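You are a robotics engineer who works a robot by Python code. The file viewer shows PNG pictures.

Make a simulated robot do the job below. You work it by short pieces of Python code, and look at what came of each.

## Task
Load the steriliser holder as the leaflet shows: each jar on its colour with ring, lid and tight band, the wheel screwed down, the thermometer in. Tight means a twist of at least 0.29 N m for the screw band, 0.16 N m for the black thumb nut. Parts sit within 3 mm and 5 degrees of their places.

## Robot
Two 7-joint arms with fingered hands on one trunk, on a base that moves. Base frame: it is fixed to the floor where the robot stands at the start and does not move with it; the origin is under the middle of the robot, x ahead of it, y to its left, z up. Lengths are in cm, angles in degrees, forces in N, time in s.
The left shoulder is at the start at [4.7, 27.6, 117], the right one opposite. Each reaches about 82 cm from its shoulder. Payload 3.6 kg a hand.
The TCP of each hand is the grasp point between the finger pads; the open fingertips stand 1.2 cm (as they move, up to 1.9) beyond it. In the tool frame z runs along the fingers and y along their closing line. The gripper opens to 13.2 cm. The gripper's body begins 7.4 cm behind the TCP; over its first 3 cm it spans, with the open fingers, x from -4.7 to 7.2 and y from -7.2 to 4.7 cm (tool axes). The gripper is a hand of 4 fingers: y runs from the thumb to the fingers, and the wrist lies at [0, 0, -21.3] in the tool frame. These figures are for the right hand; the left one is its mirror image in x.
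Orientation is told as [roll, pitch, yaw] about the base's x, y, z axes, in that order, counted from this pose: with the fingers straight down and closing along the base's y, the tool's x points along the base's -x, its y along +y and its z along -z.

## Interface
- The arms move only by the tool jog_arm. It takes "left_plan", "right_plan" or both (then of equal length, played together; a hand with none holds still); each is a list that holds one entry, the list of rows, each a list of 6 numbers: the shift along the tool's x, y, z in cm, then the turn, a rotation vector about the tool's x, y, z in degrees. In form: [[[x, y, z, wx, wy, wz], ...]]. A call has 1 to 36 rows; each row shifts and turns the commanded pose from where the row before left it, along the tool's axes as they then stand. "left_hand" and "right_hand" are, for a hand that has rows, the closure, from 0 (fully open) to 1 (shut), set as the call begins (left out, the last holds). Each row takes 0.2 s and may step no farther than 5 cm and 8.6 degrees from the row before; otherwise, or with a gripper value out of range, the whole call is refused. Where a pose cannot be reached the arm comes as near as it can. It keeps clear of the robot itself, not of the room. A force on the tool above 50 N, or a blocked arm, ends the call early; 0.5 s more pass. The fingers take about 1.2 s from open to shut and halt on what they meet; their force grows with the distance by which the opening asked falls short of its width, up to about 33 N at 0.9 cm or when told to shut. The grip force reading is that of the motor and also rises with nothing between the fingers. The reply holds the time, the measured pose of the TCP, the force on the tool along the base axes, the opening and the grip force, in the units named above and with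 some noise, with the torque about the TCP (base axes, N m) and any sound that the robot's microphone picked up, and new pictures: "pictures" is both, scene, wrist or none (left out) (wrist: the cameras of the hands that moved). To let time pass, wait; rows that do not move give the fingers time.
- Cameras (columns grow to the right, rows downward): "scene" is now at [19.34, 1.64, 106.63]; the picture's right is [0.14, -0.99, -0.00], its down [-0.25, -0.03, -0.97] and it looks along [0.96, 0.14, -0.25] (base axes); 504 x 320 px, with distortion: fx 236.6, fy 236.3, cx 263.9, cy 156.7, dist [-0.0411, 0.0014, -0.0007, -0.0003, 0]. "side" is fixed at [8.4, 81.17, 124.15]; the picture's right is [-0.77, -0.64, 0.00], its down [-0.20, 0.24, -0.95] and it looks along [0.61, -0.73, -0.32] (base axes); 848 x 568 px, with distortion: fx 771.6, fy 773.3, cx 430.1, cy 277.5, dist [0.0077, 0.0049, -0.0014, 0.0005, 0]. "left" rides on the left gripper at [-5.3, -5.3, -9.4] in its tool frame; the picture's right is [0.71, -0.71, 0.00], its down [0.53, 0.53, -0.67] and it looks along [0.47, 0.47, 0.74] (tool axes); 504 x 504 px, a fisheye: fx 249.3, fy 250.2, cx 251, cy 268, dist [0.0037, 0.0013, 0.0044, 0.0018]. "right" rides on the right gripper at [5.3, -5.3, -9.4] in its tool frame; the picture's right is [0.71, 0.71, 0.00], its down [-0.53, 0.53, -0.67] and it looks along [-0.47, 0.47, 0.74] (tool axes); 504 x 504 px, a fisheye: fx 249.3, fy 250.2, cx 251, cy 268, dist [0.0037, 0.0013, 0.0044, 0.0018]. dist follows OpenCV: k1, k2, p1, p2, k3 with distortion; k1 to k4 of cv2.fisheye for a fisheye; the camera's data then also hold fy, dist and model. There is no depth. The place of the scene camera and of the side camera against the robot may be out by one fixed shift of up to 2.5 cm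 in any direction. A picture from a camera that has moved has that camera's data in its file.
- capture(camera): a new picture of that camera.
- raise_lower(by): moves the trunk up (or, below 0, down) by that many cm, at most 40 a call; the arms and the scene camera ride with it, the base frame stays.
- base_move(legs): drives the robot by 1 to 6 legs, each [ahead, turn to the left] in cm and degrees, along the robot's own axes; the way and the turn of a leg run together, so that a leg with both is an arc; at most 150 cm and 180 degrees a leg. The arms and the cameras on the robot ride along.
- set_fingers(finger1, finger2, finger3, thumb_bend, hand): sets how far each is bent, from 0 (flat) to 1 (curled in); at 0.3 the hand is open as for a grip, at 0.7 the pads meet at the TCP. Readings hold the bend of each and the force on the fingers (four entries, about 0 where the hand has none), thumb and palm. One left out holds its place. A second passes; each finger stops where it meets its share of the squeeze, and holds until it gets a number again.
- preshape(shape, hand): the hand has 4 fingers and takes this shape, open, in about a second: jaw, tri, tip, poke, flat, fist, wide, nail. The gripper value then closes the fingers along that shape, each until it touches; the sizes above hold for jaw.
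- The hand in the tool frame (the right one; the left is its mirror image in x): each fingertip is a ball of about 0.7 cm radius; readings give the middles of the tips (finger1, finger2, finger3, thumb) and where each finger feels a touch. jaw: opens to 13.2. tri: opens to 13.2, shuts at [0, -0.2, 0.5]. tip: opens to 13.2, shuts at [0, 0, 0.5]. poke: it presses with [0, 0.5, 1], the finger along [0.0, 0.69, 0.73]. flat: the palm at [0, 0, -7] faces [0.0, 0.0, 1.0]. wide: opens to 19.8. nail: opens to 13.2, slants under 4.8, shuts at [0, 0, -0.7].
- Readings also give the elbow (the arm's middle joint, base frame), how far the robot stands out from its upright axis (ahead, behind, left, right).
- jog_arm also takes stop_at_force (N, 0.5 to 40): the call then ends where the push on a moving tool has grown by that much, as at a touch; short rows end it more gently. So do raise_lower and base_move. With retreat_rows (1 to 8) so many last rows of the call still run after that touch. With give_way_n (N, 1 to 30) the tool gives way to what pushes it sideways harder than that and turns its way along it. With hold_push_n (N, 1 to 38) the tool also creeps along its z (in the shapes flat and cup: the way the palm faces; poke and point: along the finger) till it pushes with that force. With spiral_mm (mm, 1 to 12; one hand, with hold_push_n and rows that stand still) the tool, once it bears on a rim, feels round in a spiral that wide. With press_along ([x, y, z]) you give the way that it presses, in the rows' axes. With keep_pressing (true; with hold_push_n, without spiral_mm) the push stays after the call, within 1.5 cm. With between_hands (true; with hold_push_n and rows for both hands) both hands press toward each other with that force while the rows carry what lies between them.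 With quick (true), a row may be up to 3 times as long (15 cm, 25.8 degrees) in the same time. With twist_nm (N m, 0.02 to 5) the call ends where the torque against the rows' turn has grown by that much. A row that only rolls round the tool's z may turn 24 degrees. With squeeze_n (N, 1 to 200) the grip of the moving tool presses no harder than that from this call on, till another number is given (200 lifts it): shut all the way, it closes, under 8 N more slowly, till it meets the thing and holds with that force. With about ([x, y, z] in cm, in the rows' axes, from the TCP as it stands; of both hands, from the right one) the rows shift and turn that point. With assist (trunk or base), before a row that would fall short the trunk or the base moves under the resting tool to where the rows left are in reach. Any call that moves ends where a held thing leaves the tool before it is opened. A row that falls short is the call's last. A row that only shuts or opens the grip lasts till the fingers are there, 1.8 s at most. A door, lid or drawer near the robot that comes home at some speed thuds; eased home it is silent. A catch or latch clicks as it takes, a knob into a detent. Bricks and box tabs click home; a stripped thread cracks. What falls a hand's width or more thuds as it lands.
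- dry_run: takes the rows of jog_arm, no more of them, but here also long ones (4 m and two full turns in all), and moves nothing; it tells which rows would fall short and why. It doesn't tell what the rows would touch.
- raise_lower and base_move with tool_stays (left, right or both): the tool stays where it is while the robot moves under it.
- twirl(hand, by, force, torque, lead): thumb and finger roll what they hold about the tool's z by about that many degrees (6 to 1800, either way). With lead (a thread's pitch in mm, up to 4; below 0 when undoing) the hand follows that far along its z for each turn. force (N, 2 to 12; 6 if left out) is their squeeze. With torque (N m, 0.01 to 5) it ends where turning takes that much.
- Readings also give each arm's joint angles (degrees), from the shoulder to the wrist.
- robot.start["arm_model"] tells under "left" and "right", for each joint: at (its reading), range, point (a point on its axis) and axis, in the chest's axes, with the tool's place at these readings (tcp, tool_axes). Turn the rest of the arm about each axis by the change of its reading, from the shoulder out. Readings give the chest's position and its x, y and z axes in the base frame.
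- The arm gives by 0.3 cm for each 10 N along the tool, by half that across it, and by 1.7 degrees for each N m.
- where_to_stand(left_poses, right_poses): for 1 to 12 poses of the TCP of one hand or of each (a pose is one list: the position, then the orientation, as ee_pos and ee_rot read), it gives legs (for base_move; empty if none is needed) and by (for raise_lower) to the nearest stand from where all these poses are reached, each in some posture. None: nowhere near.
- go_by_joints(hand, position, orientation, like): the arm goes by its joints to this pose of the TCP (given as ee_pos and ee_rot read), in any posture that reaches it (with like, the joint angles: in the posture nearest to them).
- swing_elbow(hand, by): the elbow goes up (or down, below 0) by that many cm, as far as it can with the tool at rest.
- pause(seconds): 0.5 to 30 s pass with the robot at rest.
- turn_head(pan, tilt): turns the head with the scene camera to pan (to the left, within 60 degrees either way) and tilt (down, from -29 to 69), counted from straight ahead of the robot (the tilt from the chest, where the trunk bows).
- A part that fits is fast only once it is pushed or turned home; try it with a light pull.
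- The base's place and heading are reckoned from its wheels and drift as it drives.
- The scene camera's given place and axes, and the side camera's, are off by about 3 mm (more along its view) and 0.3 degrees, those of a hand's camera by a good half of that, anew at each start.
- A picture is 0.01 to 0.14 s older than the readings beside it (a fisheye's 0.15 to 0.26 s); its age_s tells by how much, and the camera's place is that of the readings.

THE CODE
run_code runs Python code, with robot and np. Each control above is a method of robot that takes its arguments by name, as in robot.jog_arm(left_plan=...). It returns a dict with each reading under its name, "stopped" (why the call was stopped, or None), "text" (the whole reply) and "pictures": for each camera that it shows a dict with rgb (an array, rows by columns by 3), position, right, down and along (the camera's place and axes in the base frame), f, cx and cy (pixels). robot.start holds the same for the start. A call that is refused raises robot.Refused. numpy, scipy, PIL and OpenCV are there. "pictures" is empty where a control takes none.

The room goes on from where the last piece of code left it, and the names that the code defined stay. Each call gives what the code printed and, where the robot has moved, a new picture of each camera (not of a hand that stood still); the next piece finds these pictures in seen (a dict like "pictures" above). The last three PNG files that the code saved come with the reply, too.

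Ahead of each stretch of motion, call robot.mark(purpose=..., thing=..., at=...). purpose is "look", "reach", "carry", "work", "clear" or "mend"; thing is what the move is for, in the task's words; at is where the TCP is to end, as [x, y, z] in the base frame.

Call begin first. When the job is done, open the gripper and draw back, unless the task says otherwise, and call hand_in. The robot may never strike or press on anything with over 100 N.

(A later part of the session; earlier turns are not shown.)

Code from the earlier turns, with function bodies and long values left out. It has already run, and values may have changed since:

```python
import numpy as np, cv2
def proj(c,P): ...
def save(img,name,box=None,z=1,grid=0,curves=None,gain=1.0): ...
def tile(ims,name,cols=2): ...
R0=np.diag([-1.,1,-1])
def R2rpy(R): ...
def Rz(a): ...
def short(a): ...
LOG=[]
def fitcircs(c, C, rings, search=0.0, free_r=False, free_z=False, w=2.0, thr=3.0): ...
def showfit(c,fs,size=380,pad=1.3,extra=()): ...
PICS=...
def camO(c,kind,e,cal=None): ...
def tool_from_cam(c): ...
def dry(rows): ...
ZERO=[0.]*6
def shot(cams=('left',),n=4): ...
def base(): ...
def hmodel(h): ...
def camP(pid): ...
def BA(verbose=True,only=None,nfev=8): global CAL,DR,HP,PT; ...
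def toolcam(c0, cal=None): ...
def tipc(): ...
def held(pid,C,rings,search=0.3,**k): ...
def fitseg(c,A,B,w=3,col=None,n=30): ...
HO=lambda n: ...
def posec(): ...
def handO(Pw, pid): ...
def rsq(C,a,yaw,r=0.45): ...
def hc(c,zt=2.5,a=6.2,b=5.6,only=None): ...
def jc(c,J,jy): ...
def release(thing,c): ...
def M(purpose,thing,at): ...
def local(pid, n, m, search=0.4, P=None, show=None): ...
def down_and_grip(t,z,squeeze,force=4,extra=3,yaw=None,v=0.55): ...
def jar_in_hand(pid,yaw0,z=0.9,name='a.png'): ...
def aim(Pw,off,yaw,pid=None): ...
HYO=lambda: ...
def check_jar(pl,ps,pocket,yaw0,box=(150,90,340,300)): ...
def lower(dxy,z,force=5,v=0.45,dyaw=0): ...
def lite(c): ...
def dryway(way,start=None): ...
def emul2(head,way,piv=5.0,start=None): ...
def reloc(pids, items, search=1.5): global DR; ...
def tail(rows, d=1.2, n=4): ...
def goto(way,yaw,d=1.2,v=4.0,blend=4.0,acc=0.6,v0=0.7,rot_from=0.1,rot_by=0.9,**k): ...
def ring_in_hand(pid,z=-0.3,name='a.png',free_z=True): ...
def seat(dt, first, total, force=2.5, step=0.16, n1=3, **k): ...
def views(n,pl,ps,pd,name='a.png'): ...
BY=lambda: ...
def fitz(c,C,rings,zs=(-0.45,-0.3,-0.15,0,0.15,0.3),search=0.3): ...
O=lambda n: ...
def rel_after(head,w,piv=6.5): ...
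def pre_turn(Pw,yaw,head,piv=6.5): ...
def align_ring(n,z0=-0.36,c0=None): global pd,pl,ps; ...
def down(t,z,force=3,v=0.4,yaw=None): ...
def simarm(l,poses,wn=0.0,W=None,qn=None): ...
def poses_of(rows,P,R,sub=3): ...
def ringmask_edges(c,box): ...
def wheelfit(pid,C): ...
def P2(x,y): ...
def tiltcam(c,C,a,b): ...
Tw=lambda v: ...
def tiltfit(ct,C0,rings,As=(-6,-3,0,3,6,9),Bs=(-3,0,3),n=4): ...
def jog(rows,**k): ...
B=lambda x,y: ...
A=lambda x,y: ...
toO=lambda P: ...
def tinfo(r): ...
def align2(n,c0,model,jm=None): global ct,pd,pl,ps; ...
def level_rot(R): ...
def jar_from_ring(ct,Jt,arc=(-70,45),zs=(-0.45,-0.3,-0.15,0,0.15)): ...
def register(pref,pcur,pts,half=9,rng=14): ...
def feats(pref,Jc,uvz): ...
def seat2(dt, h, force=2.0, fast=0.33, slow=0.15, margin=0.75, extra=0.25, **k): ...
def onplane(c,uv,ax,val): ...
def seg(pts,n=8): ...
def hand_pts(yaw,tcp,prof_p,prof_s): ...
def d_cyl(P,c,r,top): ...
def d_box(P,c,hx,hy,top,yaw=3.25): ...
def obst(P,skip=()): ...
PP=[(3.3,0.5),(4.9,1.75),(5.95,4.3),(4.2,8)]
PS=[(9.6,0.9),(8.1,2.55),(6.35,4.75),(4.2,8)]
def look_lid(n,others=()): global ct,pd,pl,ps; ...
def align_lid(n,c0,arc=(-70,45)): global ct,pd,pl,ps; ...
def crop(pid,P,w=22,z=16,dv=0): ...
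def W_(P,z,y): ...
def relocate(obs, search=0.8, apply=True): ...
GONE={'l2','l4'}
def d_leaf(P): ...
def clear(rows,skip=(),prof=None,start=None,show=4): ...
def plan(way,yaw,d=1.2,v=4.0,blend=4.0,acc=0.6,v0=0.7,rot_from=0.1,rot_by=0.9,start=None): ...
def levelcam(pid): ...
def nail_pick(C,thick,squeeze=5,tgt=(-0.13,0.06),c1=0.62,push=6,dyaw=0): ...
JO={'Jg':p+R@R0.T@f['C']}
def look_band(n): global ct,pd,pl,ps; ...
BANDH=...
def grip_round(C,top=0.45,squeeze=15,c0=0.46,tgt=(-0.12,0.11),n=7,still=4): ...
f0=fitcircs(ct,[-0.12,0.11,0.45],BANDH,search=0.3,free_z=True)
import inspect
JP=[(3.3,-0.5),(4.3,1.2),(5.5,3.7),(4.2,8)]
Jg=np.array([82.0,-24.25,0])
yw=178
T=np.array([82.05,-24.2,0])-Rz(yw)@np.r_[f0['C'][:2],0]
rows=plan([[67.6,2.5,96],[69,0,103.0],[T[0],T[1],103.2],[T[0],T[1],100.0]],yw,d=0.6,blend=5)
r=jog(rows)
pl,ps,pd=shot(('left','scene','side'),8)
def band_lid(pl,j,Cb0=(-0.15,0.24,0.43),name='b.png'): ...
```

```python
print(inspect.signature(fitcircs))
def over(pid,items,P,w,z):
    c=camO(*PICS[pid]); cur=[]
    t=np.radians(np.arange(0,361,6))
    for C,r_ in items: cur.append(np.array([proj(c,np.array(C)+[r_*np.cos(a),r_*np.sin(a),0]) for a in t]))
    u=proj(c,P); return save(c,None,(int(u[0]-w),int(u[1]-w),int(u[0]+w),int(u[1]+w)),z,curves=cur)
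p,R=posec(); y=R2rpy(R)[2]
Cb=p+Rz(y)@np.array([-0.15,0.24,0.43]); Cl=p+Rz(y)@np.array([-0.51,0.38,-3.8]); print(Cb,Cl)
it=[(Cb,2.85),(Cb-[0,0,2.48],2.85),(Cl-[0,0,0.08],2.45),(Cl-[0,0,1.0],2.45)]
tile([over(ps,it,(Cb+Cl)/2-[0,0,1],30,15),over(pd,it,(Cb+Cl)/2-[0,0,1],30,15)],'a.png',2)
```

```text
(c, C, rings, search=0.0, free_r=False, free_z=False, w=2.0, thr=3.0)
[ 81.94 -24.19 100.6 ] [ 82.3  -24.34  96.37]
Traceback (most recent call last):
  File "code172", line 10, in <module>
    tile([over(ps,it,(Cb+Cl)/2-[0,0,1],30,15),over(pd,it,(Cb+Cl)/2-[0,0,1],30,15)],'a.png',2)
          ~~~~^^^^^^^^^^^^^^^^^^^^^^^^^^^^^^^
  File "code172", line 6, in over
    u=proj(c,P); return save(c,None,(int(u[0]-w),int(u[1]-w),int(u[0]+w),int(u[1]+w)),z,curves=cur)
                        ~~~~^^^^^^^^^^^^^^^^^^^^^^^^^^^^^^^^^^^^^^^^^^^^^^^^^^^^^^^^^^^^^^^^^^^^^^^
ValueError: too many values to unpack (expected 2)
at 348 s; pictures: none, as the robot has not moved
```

```python
from PIL import Image, ImageDraw
def over(c,items,P,w,z,col=(255,0,0)):
    if isinstance(c,str): c=camO(*PICS[c])
    u=proj(c,P); x0,y0=int(u[0]-w),int(u[1]-w)
    im=Image.fromarray(np.clip(c['rgb'],0,255).astype(np.uint8)).crop((x0,y0,x0+2*w,y0+2*w)).resize((int(2*w*z),int(2*w*z)),Image.BICUBIC)
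    d=ImageDraw.Draw(im); t=np.radians(np.arange(0,360,5))
    for C,r_ in items:
        for a in t:
            q=proj(c,np.array(C)+[r_*np.cos(a),r_*np.sin(a),0]); x,y_=(q[0]-x0+0.5)*z,(q[1]-y0+0.5)*z
            d.ellipse([x-1.2,y_-1.2,x+1.2,y_+1.2],fill=col)
    return im
tile([over(ps,it,(Cb+Cl)/2-[0,0,1],30,15),over(pd,it,(Cb+Cl)/2-[0,0,1],30,15)],'a.png',2)
```

```text
at 348 s; pictures: a.png
```

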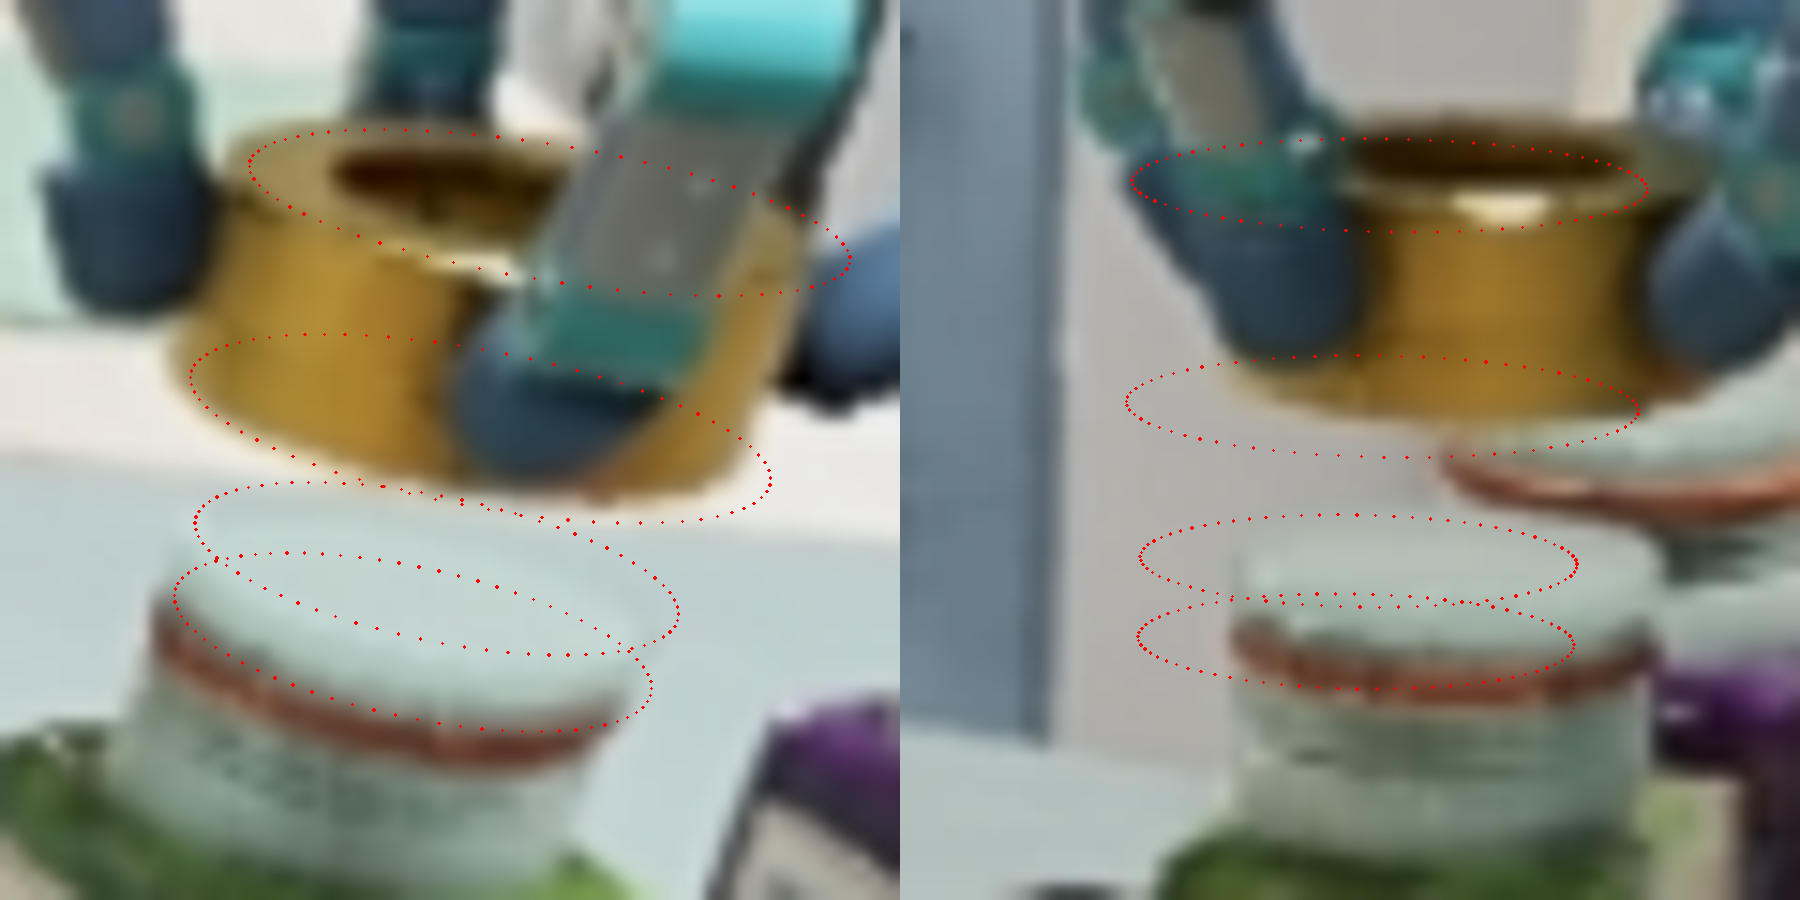

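```python
M('carry','screw band',[82.25,-24.1,96.5])
r=seat2(np.array([-0.41,0.19]),h=3.7,force=2.5,fast=0.36,slow=0.2,margin=1.95,extra=0.45)
pl,ps,pd=shot(('left','scene','side'),8); views('Jg',pl,ps,pd)
```

```text
clock 350.2; stopped stopped in row 9 (left hand): the force on the tool changed by as much as was asked; the commanded pose now lies on the row's line, as far along as the tool got; ee_pos [82.06, -24.08, 97.98]; ee_rot [0.3, 0.0, 177.8]; contact_force [0.2, -1.0, 0.8]; wrist_torque [0.0, 0.02, 0.01]; opening 5.13; finger_force 14.7; finger forces [13.2, 13.4, 13.2, 0.0, 13.7, 0.1]; fingertips [[-3.17, -0.03, 0.4], [0.02, 3.26, 0.41], [3.19, -0.02, 0.51], [-0.04, -3.1, 0.42]]; joint angles [75.3, 29.7, -58.3, 53.6, -105.0, 92.5, 153.2]; 
  * left_touch [[-2.75, -0.08, 0.32], [-0.1, 2.88, 0.47], [2.86, 0.1, 0.49], [0.11, -2.73, 0.48]]
  * left joints allow a turn about the tool's z of [320.0, -20.0]
  * stopped in row 9 (left hand) the force on the tool changed by as much as was asked; the commanded pose now lies on the row's line, as far along as the tool got
cam tcp [ 82.02 -23.78  97.9 ] [  0.12   0.02 177.75] moved (tool level) [-0.21 -0.18 -2.27] expected 3.7
contacts (inward, below): [(0.42, -0.08), (0.38, 0.06), (0.33, -0.02), (0.37, 0.06)]
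at 350 s; pictures: scene, left, side, a.png
```

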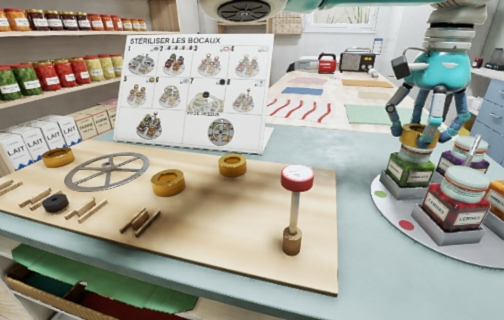

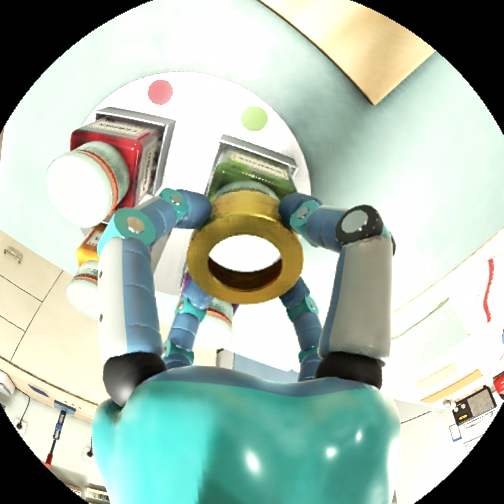

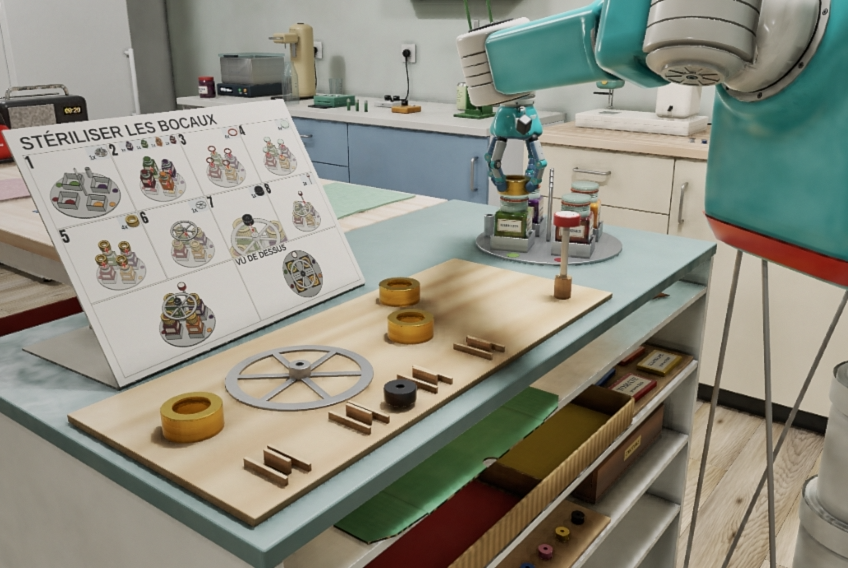

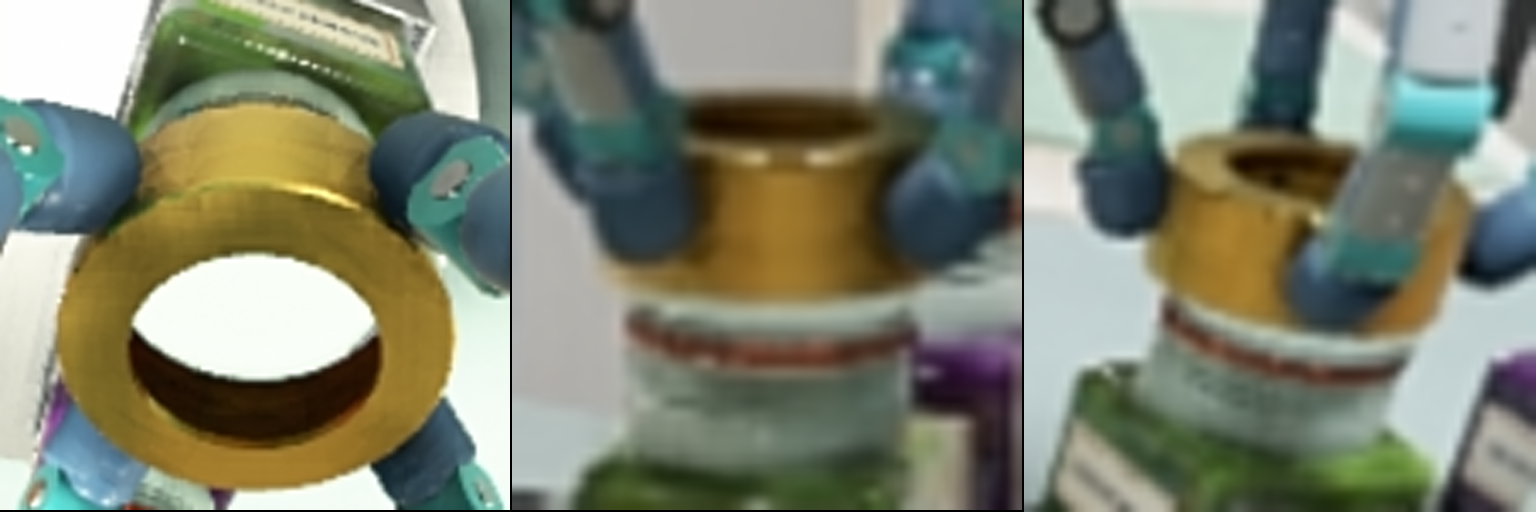

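```python
def sil(pid,C,r_,zs,half=4.0):
    # left and right silhouette columns of a vertical cylinder, by the strongest edge near the model, at heights zs
    c=camO(*PICS[pid]); img=c['rgb'].astype(float); out=[]
    from scipy.ndimage import map_coordinates as mc
    v=np.array(C)[:2]-c['position'][:2]; v/=np.linalg.norm(v); n=np.array([v[1],-v[0],0])  # to the right
    for z in zs:
        s=np.arange(-half-1.5,half+1.5,0.02); P=np.array([proj(c,np.r_[C[:2],z]+n*x) for x in s])
        pr=np.stack([mc(img[...,k],[P[:,1],P[:,0]],order=3) for k in range(3)],1); out.append(pr)
    return s,np.array(out),n
def strip(pid,C,z0,z1,half=4.0,res=0.02):
    c=camO(*PICS[pid]); img=c['rgb'].astype(float)
    from scipy.ndimage import map_coordinates as mc
    v=np.array(C)[:2]-c['position'][:2]; v/=np.linalg.norm(v); n=np.array([v[1],-v[0],0])
    s=np.arange(-half,half,res); zz=np.arange(z1,z0,-res)
    P=np.r_[C[:2],0][None,None]+s[None,:,None]*n+zz[:,None,None]*np.array([0,0,1.])
    U=proj(c,P.reshape(-1,3)).reshape(len(zz),len(s),2)
    im=np.stack([mc(img[...,k],[U[...,1],U[...,0]],order=3) for k in range(3)],2)
    im=Image.fromarray(np.clip(im,0,255).astype(np.uint8)).resize((len(s)*2,len(zz)*2),Image.BICUBIC); d=ImageDraw.Draw(im)
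    for x in np.arange(-4,4.1,0.5):
        X=(x+half)/res*2
        for Y in range(0,im.size[1],25): d.point((X,Y),fill=(0,0,255)); d.point((X,Y+1),fill=(0,0,255))
    print(pid,'right is',np.round(n[:2],2)); return im
print(proj(camO(*PICS[ps]),np.array([[82,-24,96.],[82,-24,97.]])))
tile([strip(ps,np.array([82.3,-24.05]),92.5,100.5),strip(pd,np.array([81.5,-25.0]),92.5,100.5)],'a.png',2)
```

```text
[[416.99 143.05]
 [418.72 137.62]]
scene104 right is [-0.3  -0.95]
side104 right is [-0.83 -0.56]
at 350 s; pictures: a.png
```

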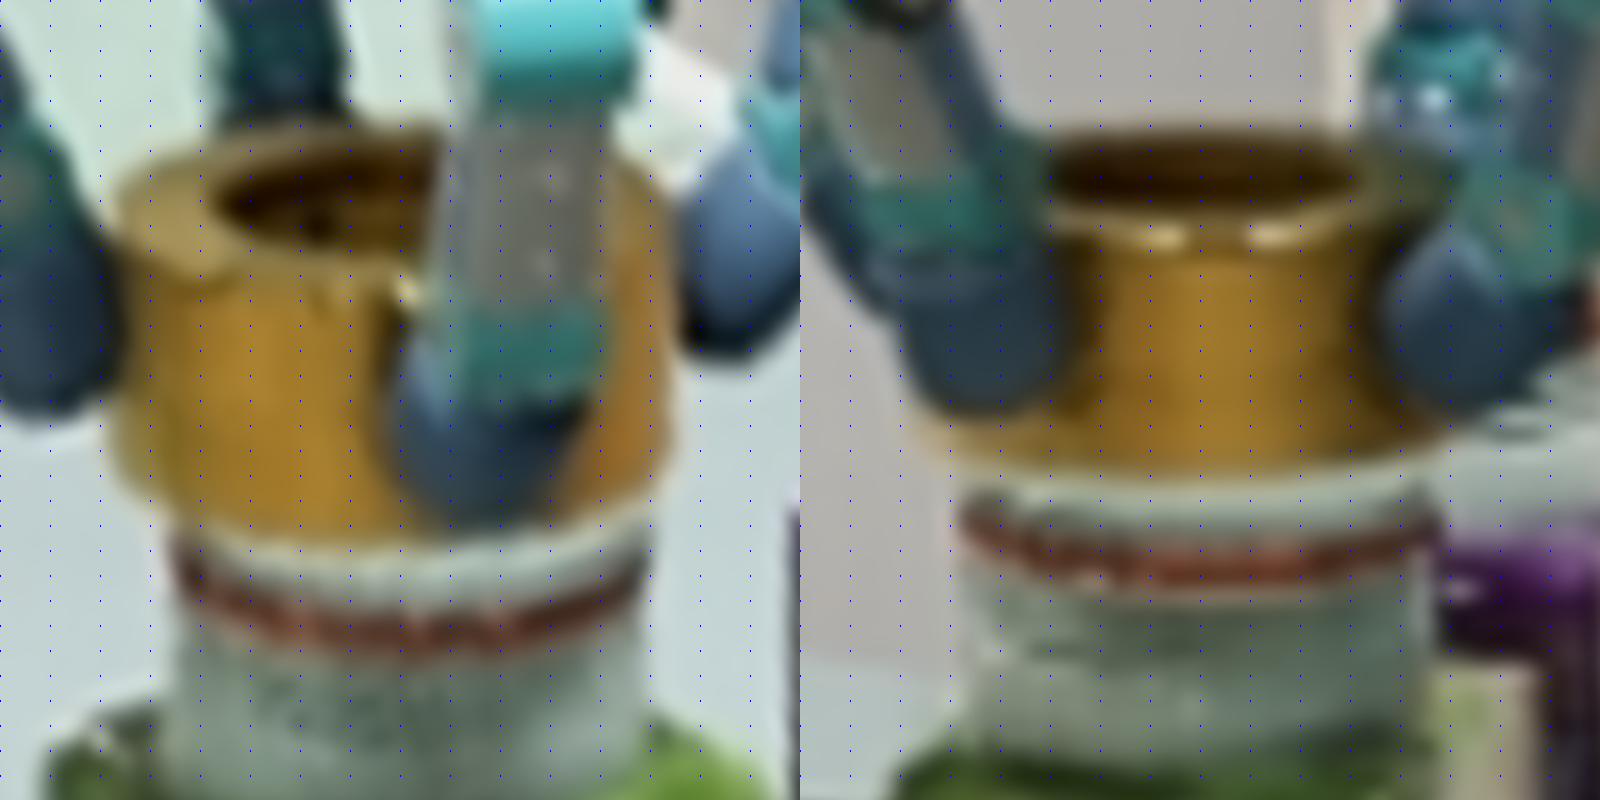

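```python
def lvl(dt,dz):
    p,R=posec(); return [float(v) for v in np.r_[R0@np.r_[dt[:2],0]+R.T@np.array([0,0,-1.])*dz,0,0,0]]
rows=[lvl([-0.12,0.14],0),lvl([-0.08,0.09],0.05),lvl([0,0],0.15)]+[lvl([0,0],0.2)]*9
r=jog(rows,stop_at_force=4); print(posec()[0]); tinfo(r)
pl,ps,pd=shot(('left','scene','side'),8)
tile([strip(ps,np.array([82.3,-24.05]),92.5,100.5),strip(pd,np.array([81.5,-25.0]),92.5,100.5)],'a.png',2)
```

```text
clock 352.5; stopped stopped in row 9 (left hand): the force on the tool changed by as much as was asked; the commanded pose now lies on the row's line, as far along as the tool got; ee_pos [82.43, -24.17, 97.05]; ee_rot [0.2, -0.1, 177.8]; contact_force [-0.8, 0.3, 1.7]; wrist_torque [0.03, 0.01, 0.0]; opening 5.13; finger_force 14.6; finger forces [13.6, 13.3, 12.8, 0.0, 13.9, 0.0]; fingertips [[-3.17, -0.03, 0.4], [0.02, 3.26, 0.41], [3.19, -0.02, 0.51], [-0.04, -3.1, 0.42]]; joint angles [75.2, 28.4, -58.8, 51.0, -105.3, 91.4, 151.9]; 
  * left_touch [[-2.78, -0.04, 0.39], [-0.06, 2.93, 0.54], [2.83, 0.11, 0.53], [0.17, -2.69, 0.56]]
  * left joints allow a turn about the tool's z of [320.0, -20.0]
  * stopped in row 9 (left hand) the force on the tool changed by as much as was asked; the commanded pose now lies on the row's line, as far along as the tool got
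[ 82.25 -24.16  97.13]
contacts (inward, below): [(0.39, -0.01), (0.33, 0.13), (0.36, 0.02), (0.41, 0.14)]
scene105 right is [-0.3  -0.95]
side105 right is [-0.83 -0.56]
at 353 s; pictures: scene, left, side, a.png
```

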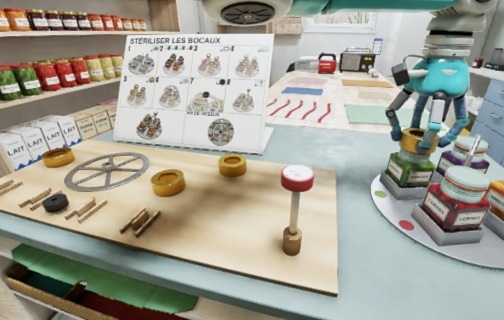

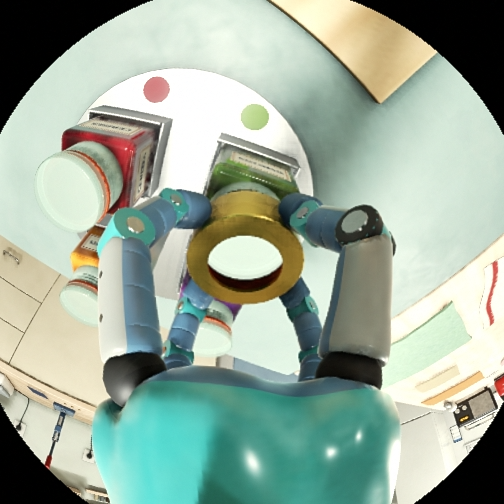

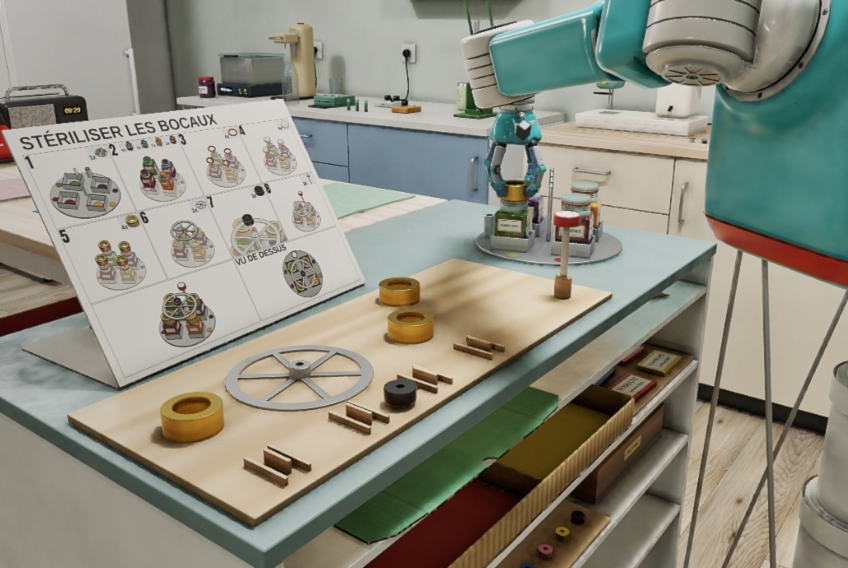

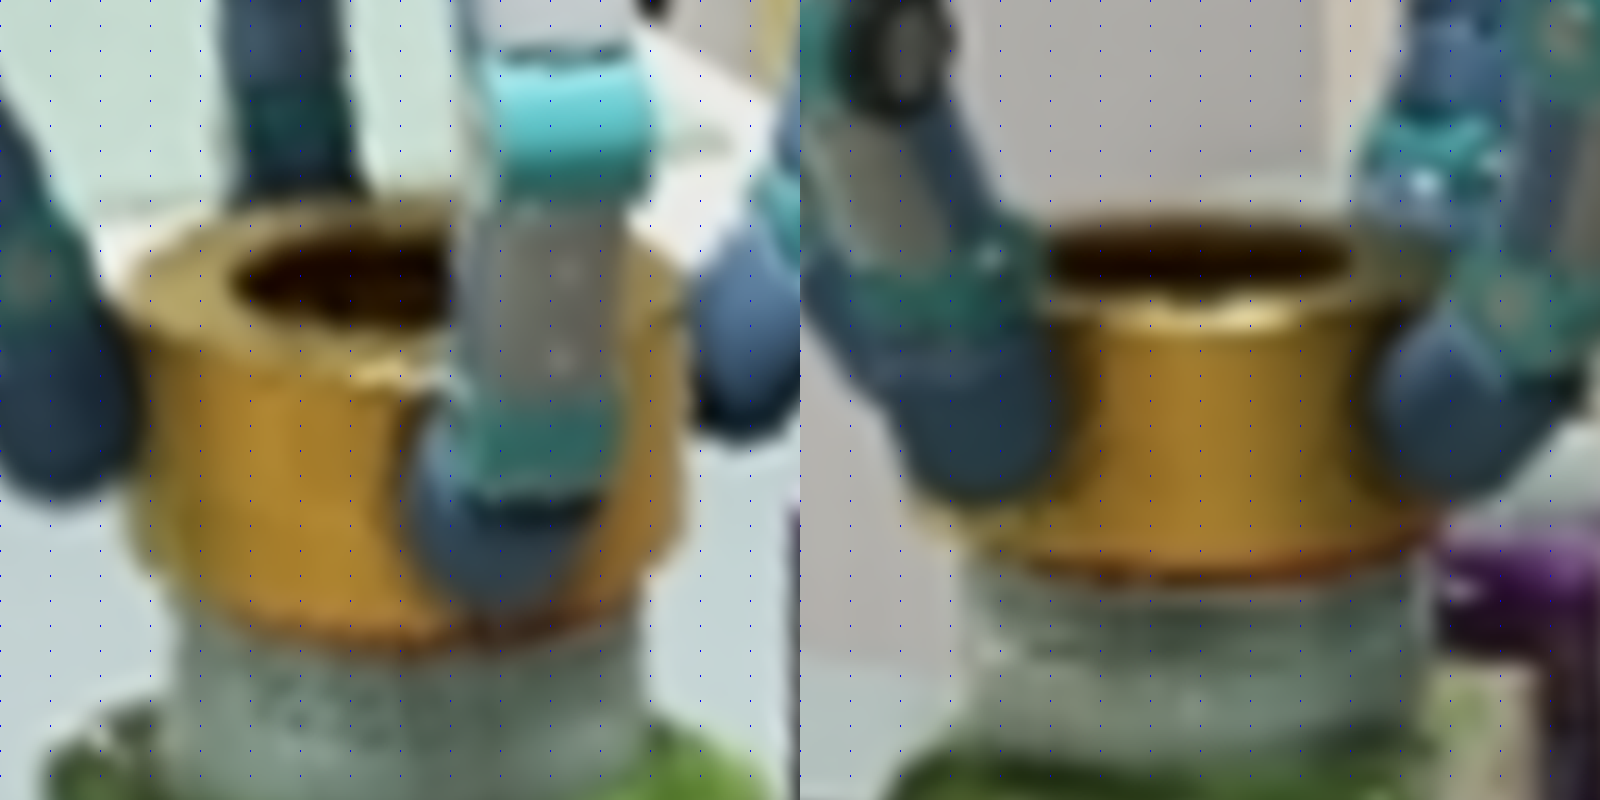

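```python
def twist(steps,push=5,nm=0.36,**k):
    t=np.mean([l['left_fingertips'] for l in LOG[-1:]],0); ab=[float((t[0,0]+t[2,0])/2),float((t[1,1]+t[3,1])/2),0.0]
    rows=[[0,0,0,0,0,float(a)] for a in steps]
    kw=dict(twist_nm=nm,about=ab); kw.update(k)
    if push: kw['hold_push_n']=push
    r=jog(rows,**kw); tinfo(r); print('cam tcp',posec()[0],R2rpy(posec()[1])); return r
def jarviews(Cs,Cd,name='a.png'):
    global pl,ps,pd
    pl,ps,pd=shot(('left','scene','side'),8)
    tile([strip(ps,np.array(Cs),92.5,100.5),strip(pd,np.array(Cd),92.5,100.5)],name,2)
M('work','screw band',[82.3,-24.15,96.6])
r=twist([5,9]+[12]*12+[8,4],push=6)
jarviews([82.3,-24.05],[81.5,-25.0])
```

```text
clock 356.2; stopped None; ee_pos [82.39, -24.46, 96.03]; ee_rot [-0.4, 0.2, 7.7]; contact_force [-1.7, 0.2, 4.6]; wrist_torque [0.01, 0.02, 0.05]; opening 5.15; finger_force 15.3; finger forces [14.0, 14.3, 14.5, 0.0, 13.2, 0.0]; fingertips [[-3.08, 0.01, 0.46], [0.02, 3.26, 0.41], [3.19, -0.02, 0.51], [-0.04, -3.1, 0.42]]; joint angles [77.9, 29.3, -68.0, 49.9, -97.5, 86.2, -17.9]; 
  * left_touch [[-2.85, -0.02, 0.4], [-0.09, 2.88, 0.44], [2.79, 0.19, 0.53], [0.02, -2.66, 0.43]]
  * left joints allow a turn about the tool's z of [150.0, -190.0]
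contacts (inward, below): [(0.23, -0.06), (0.38, 0.03), (0.4, 0.02), (0.44, 0.01)]
cam tcp [ 82.28 -24.49  96.05] [-0.16  0.26  7.66]
scene106 right is [-0.3  -0.95]
side106 right is [-0.83 -0.56]
at 356 s; pictures: scene, left, side, a.png
```

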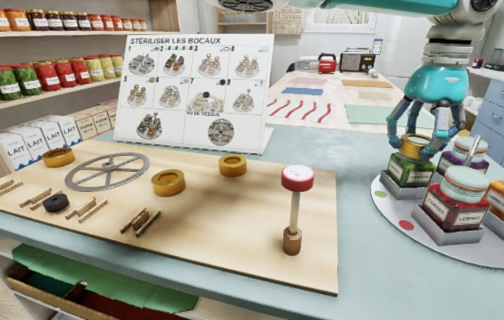

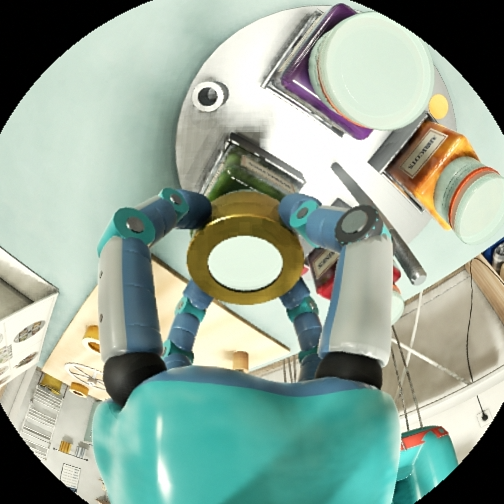

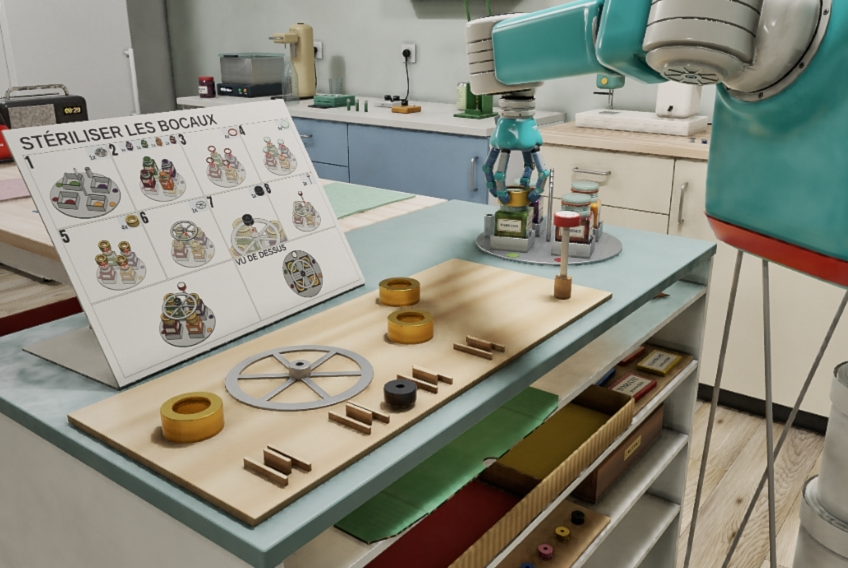

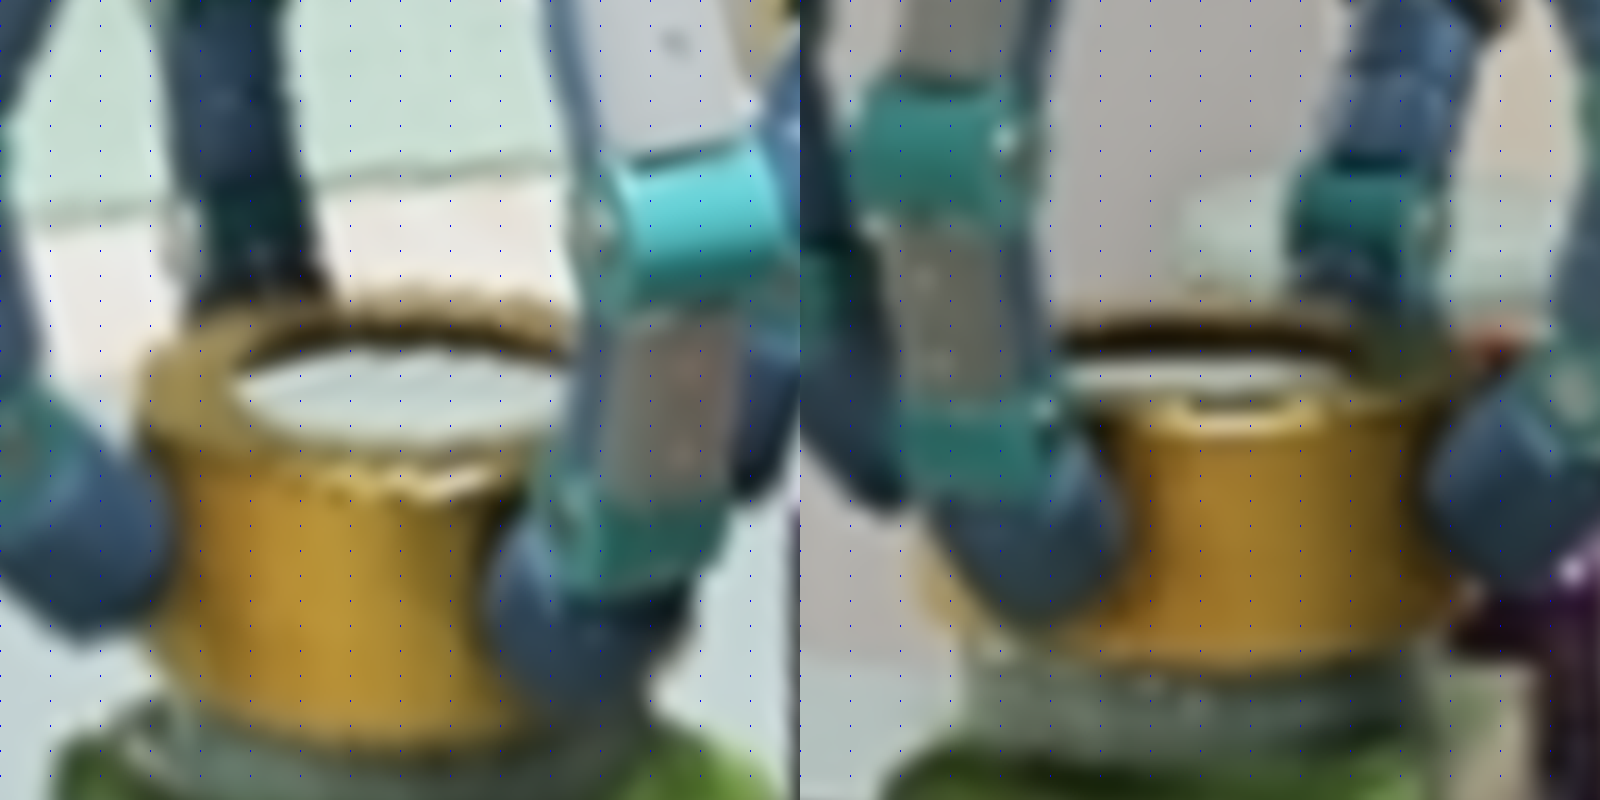

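```python
r=twist([4]+[8]*17+[5],push=5,nm=0.33)
print(r['text'][:600])
jarviews([82.3,-24.05],[81.5,-25.0])
```

```text
clock 360.5; stopped None; ee_pos [82.27, -24.46, 95.79]; ee_rot [0.1, 0.0, -137.2]; contact_force [-1.4, 0.1, 3.0]; wrist_torque [0.04, 0.04, 0.05]; opening 5.14; finger_force 14.9; finger forces [14.1, 14.0, 13.6, 0.0, 13.7, 0.0]; fingertips [[-3.21, -0.01, 0.4], [0.02, 3.26, 0.41], [3.19, -0.02, 0.51], [-0.04, -3.1, 0.42]]; joint angles [79.4, 30.2, -72.6, 50.8, -93.8, 84.2, -162.0]; 
  * left_touch [[-2.71, -0.05, 0.41], [-0.08, 2.93, 0.46], [2.78, 0.09, 0.51], [0.05, -2.68, 0.49]]
  * left joints allow a turn about the tool's z of [10.0, -330.0]
contacts (inward, below): [(0.5, 0.01), (0.33, 0.05), (0.41, 0.0), (0.42, 0.07)]
cam tcp [ 82.28 -24.34  96.01] [   0.09   -0.02 -137.19]
clock: 360.5
left_ee_pos: [82.27, -24.46, 95.79]
left_ee_rot: [0.1, 0.0, -137.2]
left_contact_force: [-1.4, 0.1, 3.0]
left_wrist_torque: [0.04, 0.04, 0.05]
left_opening: 5.14
left_finger_force: 14.9
left_shape: jaw
left_bend: [0.55, 0.55, 0.55, 0.55]
left_finger forces: [14.1, 14.0, 13.6, 0.0, 13.7, 0.0]
left_fingertips: [[-3.21, -0.01, 0.4], [0.02, 3.26, 0.41], [3.19, -0.02, 0.51], [-0.04, -3.1, 0.42]]
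left_touch: [[-2.71, -0.05, 0.41], [-0.08, 2.93, 0.46], [2.78, 0.09, 0.51], [0.05, -2.68, 0.49]]
left_joint angles: [79.4, 30.2, -72.6, 50.8, -93.8, 84.2, -162.0]
left_elbow: [67.45, 0.81, 120.
scene107 right is [-0.3  -0.95]
side107 right is [-0.83 -0.56]
at 361 s; pictures: scene, left, side, a.png
```

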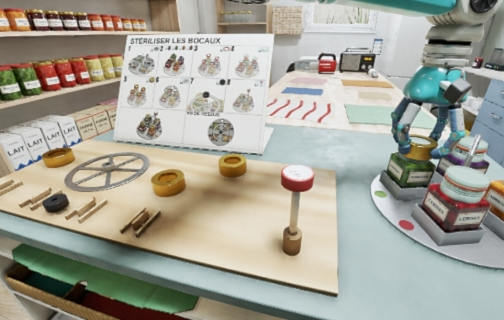

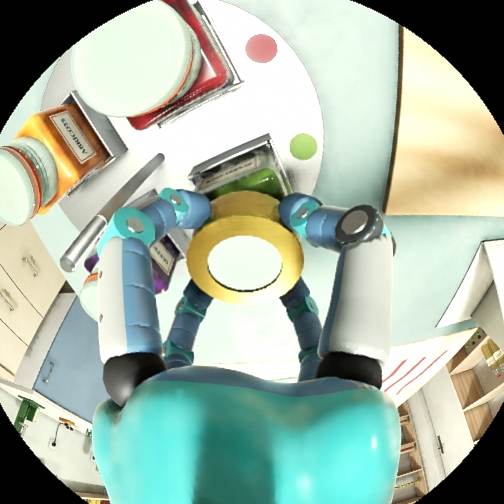

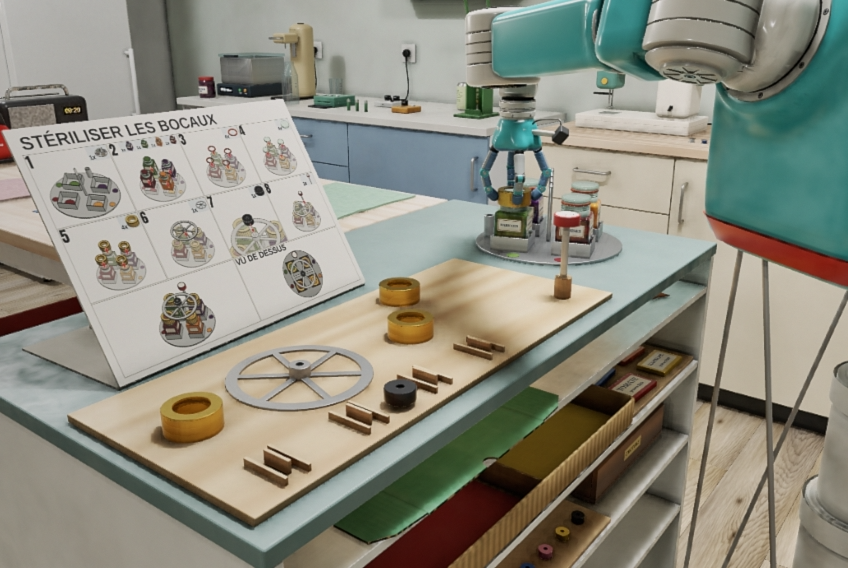

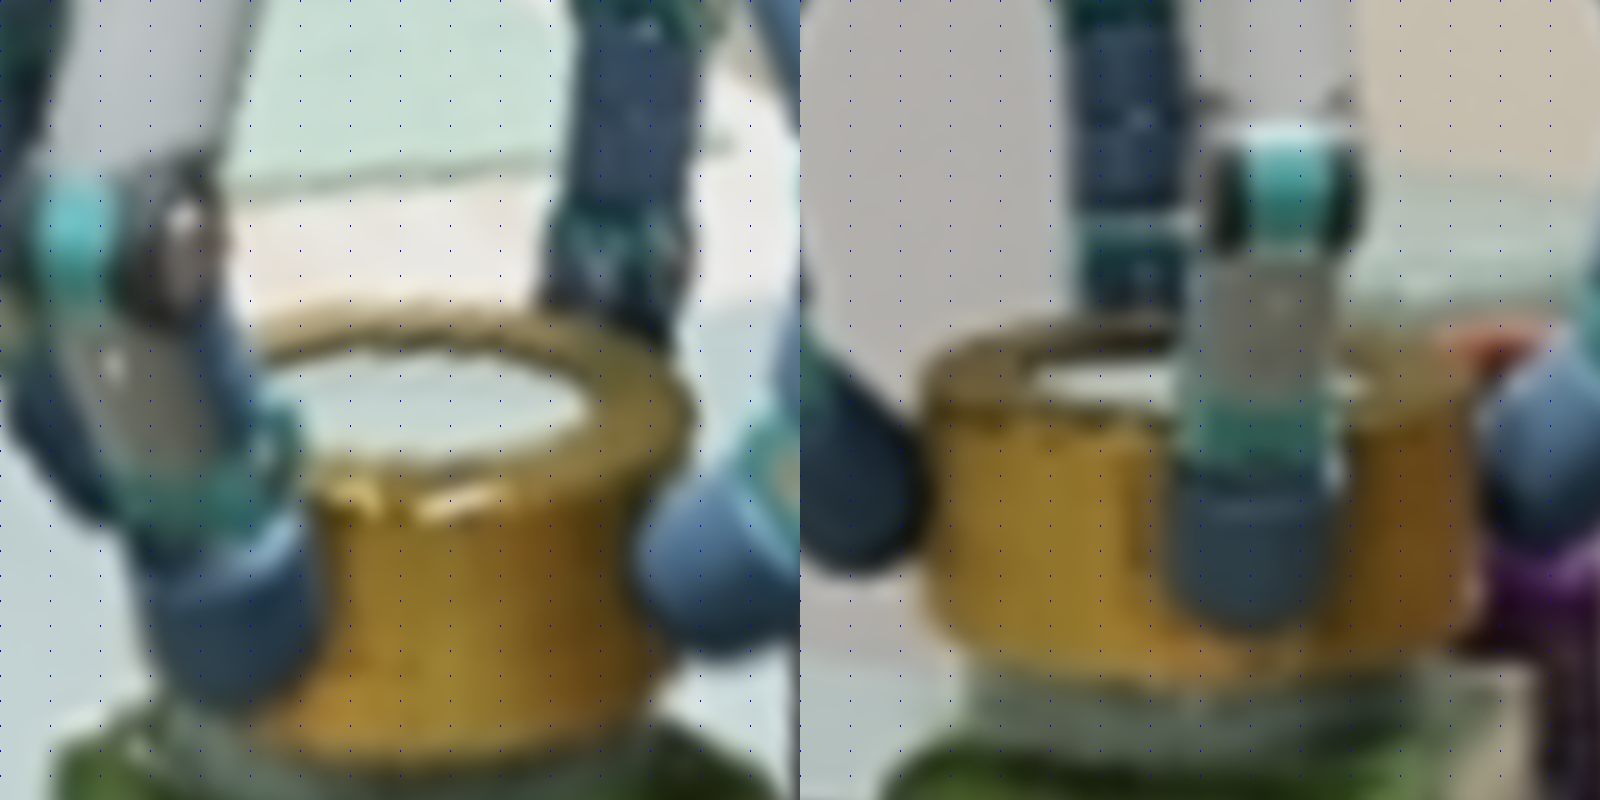

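```python
def back(a,c=0.5,squeeze=15):
    r=jog([ZERO],show=False,left_hand=c); print('opened',r['clock'],r['left_opening'],r['left_finger forces'],r['left_contact_force'])
    n=int(np.ceil((a-12)/23.5))+1; w=np.r_[0.5,np.ones(n-2),0.5]; w=w/w.sum()*a
    if w.max()>23.9: n+=1; w=np.r_[0.5,np.ones(n-2),0.5]; w=w/w.sum()*a
    r=jog([[0,0,0,0,0,-float(x)] for x in w],show=False); print('back',r['clock'],r['left_ee_pos'],r['left_ee_rot'],r['left_finger forces'],r['left_contact_force'])
    r=jog([ZERO],left_hand=1.0,squeeze_n=squeeze); tinfo(r); return r
r=back(180)
```

```text
opened 362.1 6.6 [0.0, 0.0, 0.0, 0.1, 0.0, 0.0] [0.1, -0.7, 0.0]
back 364.3 [82.14, -24.31, 95.81] [0.3, 0.1, 43.1] [0.0, 0.0, 0.0, 0.0, 0.0, 0.0] [0.2, -0.2, 0.0]
clock 365.8; stopped None; ee_pos [82.21, -24.44, 95.81]; ee_rot [0.3, 0.0, 42.9]; contact_force [-0.3, -0.4, 0.5]; wrist_torque [-0.02, -0.02, 0.05]; opening 5.23; finger_force 15.0; finger forces [12.3, 12.7, 12.2, 0.1, 13.1, 0.1]; fingertips [[-3.21, 0.05, 0.4], [-0.05, 3.2, 0.49], [3.2, 0.04, 0.48], [0.05, -3.22, 0.53]]; joint angles [78.6, 29.7, -71.0, 50.4, -95.3, 85.1, 18.0]; 
  * left_mean force [0.24, -0.1, 0.02]
  * left_touch [[-2.83, -0.14, 0.37], [-0.13, 2.71, 0.49], [2.76, 0.12, 0.36], [0.11, -2.75, 0.51]]
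  * right_mean force [0.0, 0.21, -0.12]
  * left joints allow a turn about the tool's z of [190.0, -150.0]
contacts (inward, below): [(0.38, -0.03), (0.49, 0.0), (0.44, -0.12), (0.47, -0.02)]
at 366 s; pictures: scene, left, side
```

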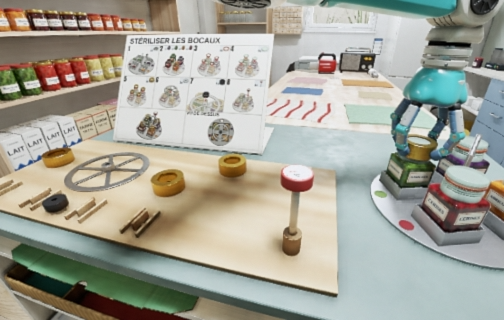

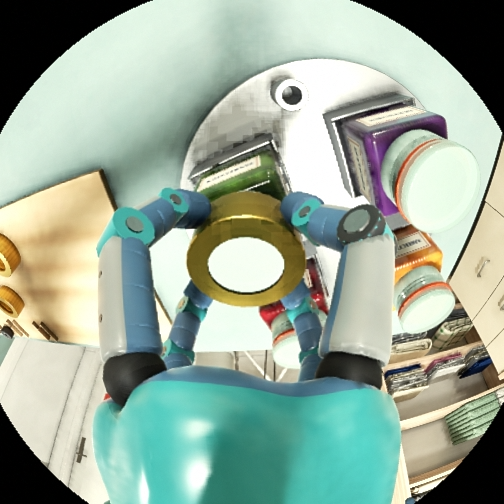

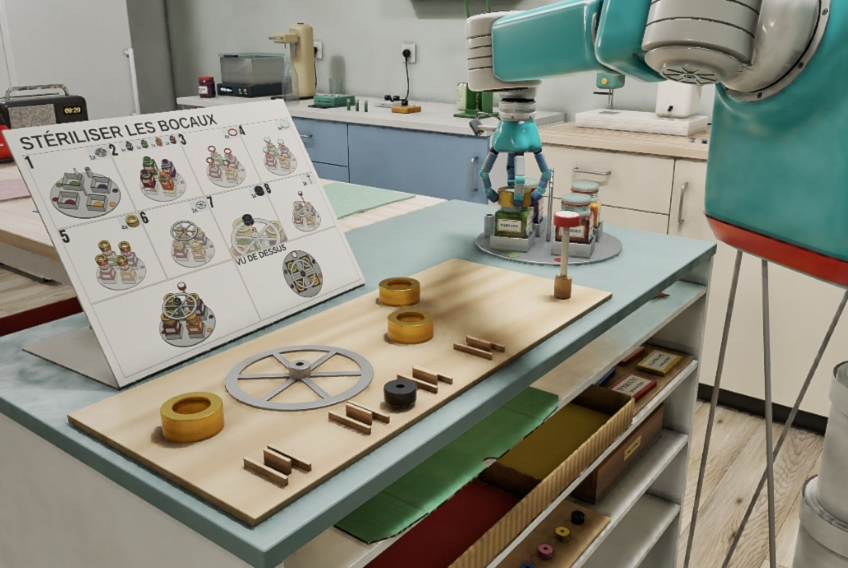

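```python
r=twist([4]+[7]*25+[4],push=4,nm=0.34)
print(r['text'][-500:])
jarviews([82.3,-24.05],[81.5,-25.0])
```

```text
clock 371.6; stopped None; ee_pos [82.4, -24.41, 95.54]; ee_rot [0.1, 0.1, -140.1]; contact_force [1.0, -0.5, 4.3]; wrist_torque [0.02, 0.03, 0.04]; opening 5.22; finger_force 15.1; finger forces [12.7, 13.8, 12.7, 0.1, 13.0, 0.0]; fingertips [[-3.21, 0.05, 0.4], [-0.05, 3.2, 0.49], [3.18, -0.04, 0.48], [0.05, -3.22, 0.53]]; joint angles [79.8, 30.2, -74.9, 50.7, -92.3, 82.6, -164.7]; 
  * left_touch [[-2.76, -0.12, 0.39], [-0.02, 2.86, 0.53], [2.75, 0.08, 0.48], [0.16, -2.74, 0.48]]
  * left joints allow a turn about the tool's z of [0.0, -340.0]
contacts (inward, below): [(0.45, -0.01), (0.34, 0.04), (0.43, 0.0), (0.48, -0.05)]
cam tcp [ 82.15 -24.39  95.41] [   0.28    0.11 -140.03]
7.15, 0.58], [-7.23, 0.0, 0.5], [-0.09, -7.3, 0.52]]
right_joint angles: [79.6, 47.1, -46.8, 112.1, 98.5, -111.4, -7.9]
right_elbow: [28.24, -63.44, 125.03]
left joints allow a turn about the tool's z of: [0.0, -340.0]
trunk travel left (down, up): [-50.2, 17.4]
robot x, y, heading: [20.73, -11.13, -29.8]
stands out: [66.2, 26.0, 39.9, 48.8]
chest position: [20.98, -11.23, 122.5]
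chest axes: [[0.868, -0.4964, -0.0104], [0.4964, 0.8681, 0.0], [0.009, -0.0052, 0.9999]]
head pan, tilt: [48.0, 27.0]
scene108 right is [-0.3  -0.95]
side108 right is [-0.83 -0.56]
at 372 s; pictures: scene, left, side, a.png
```

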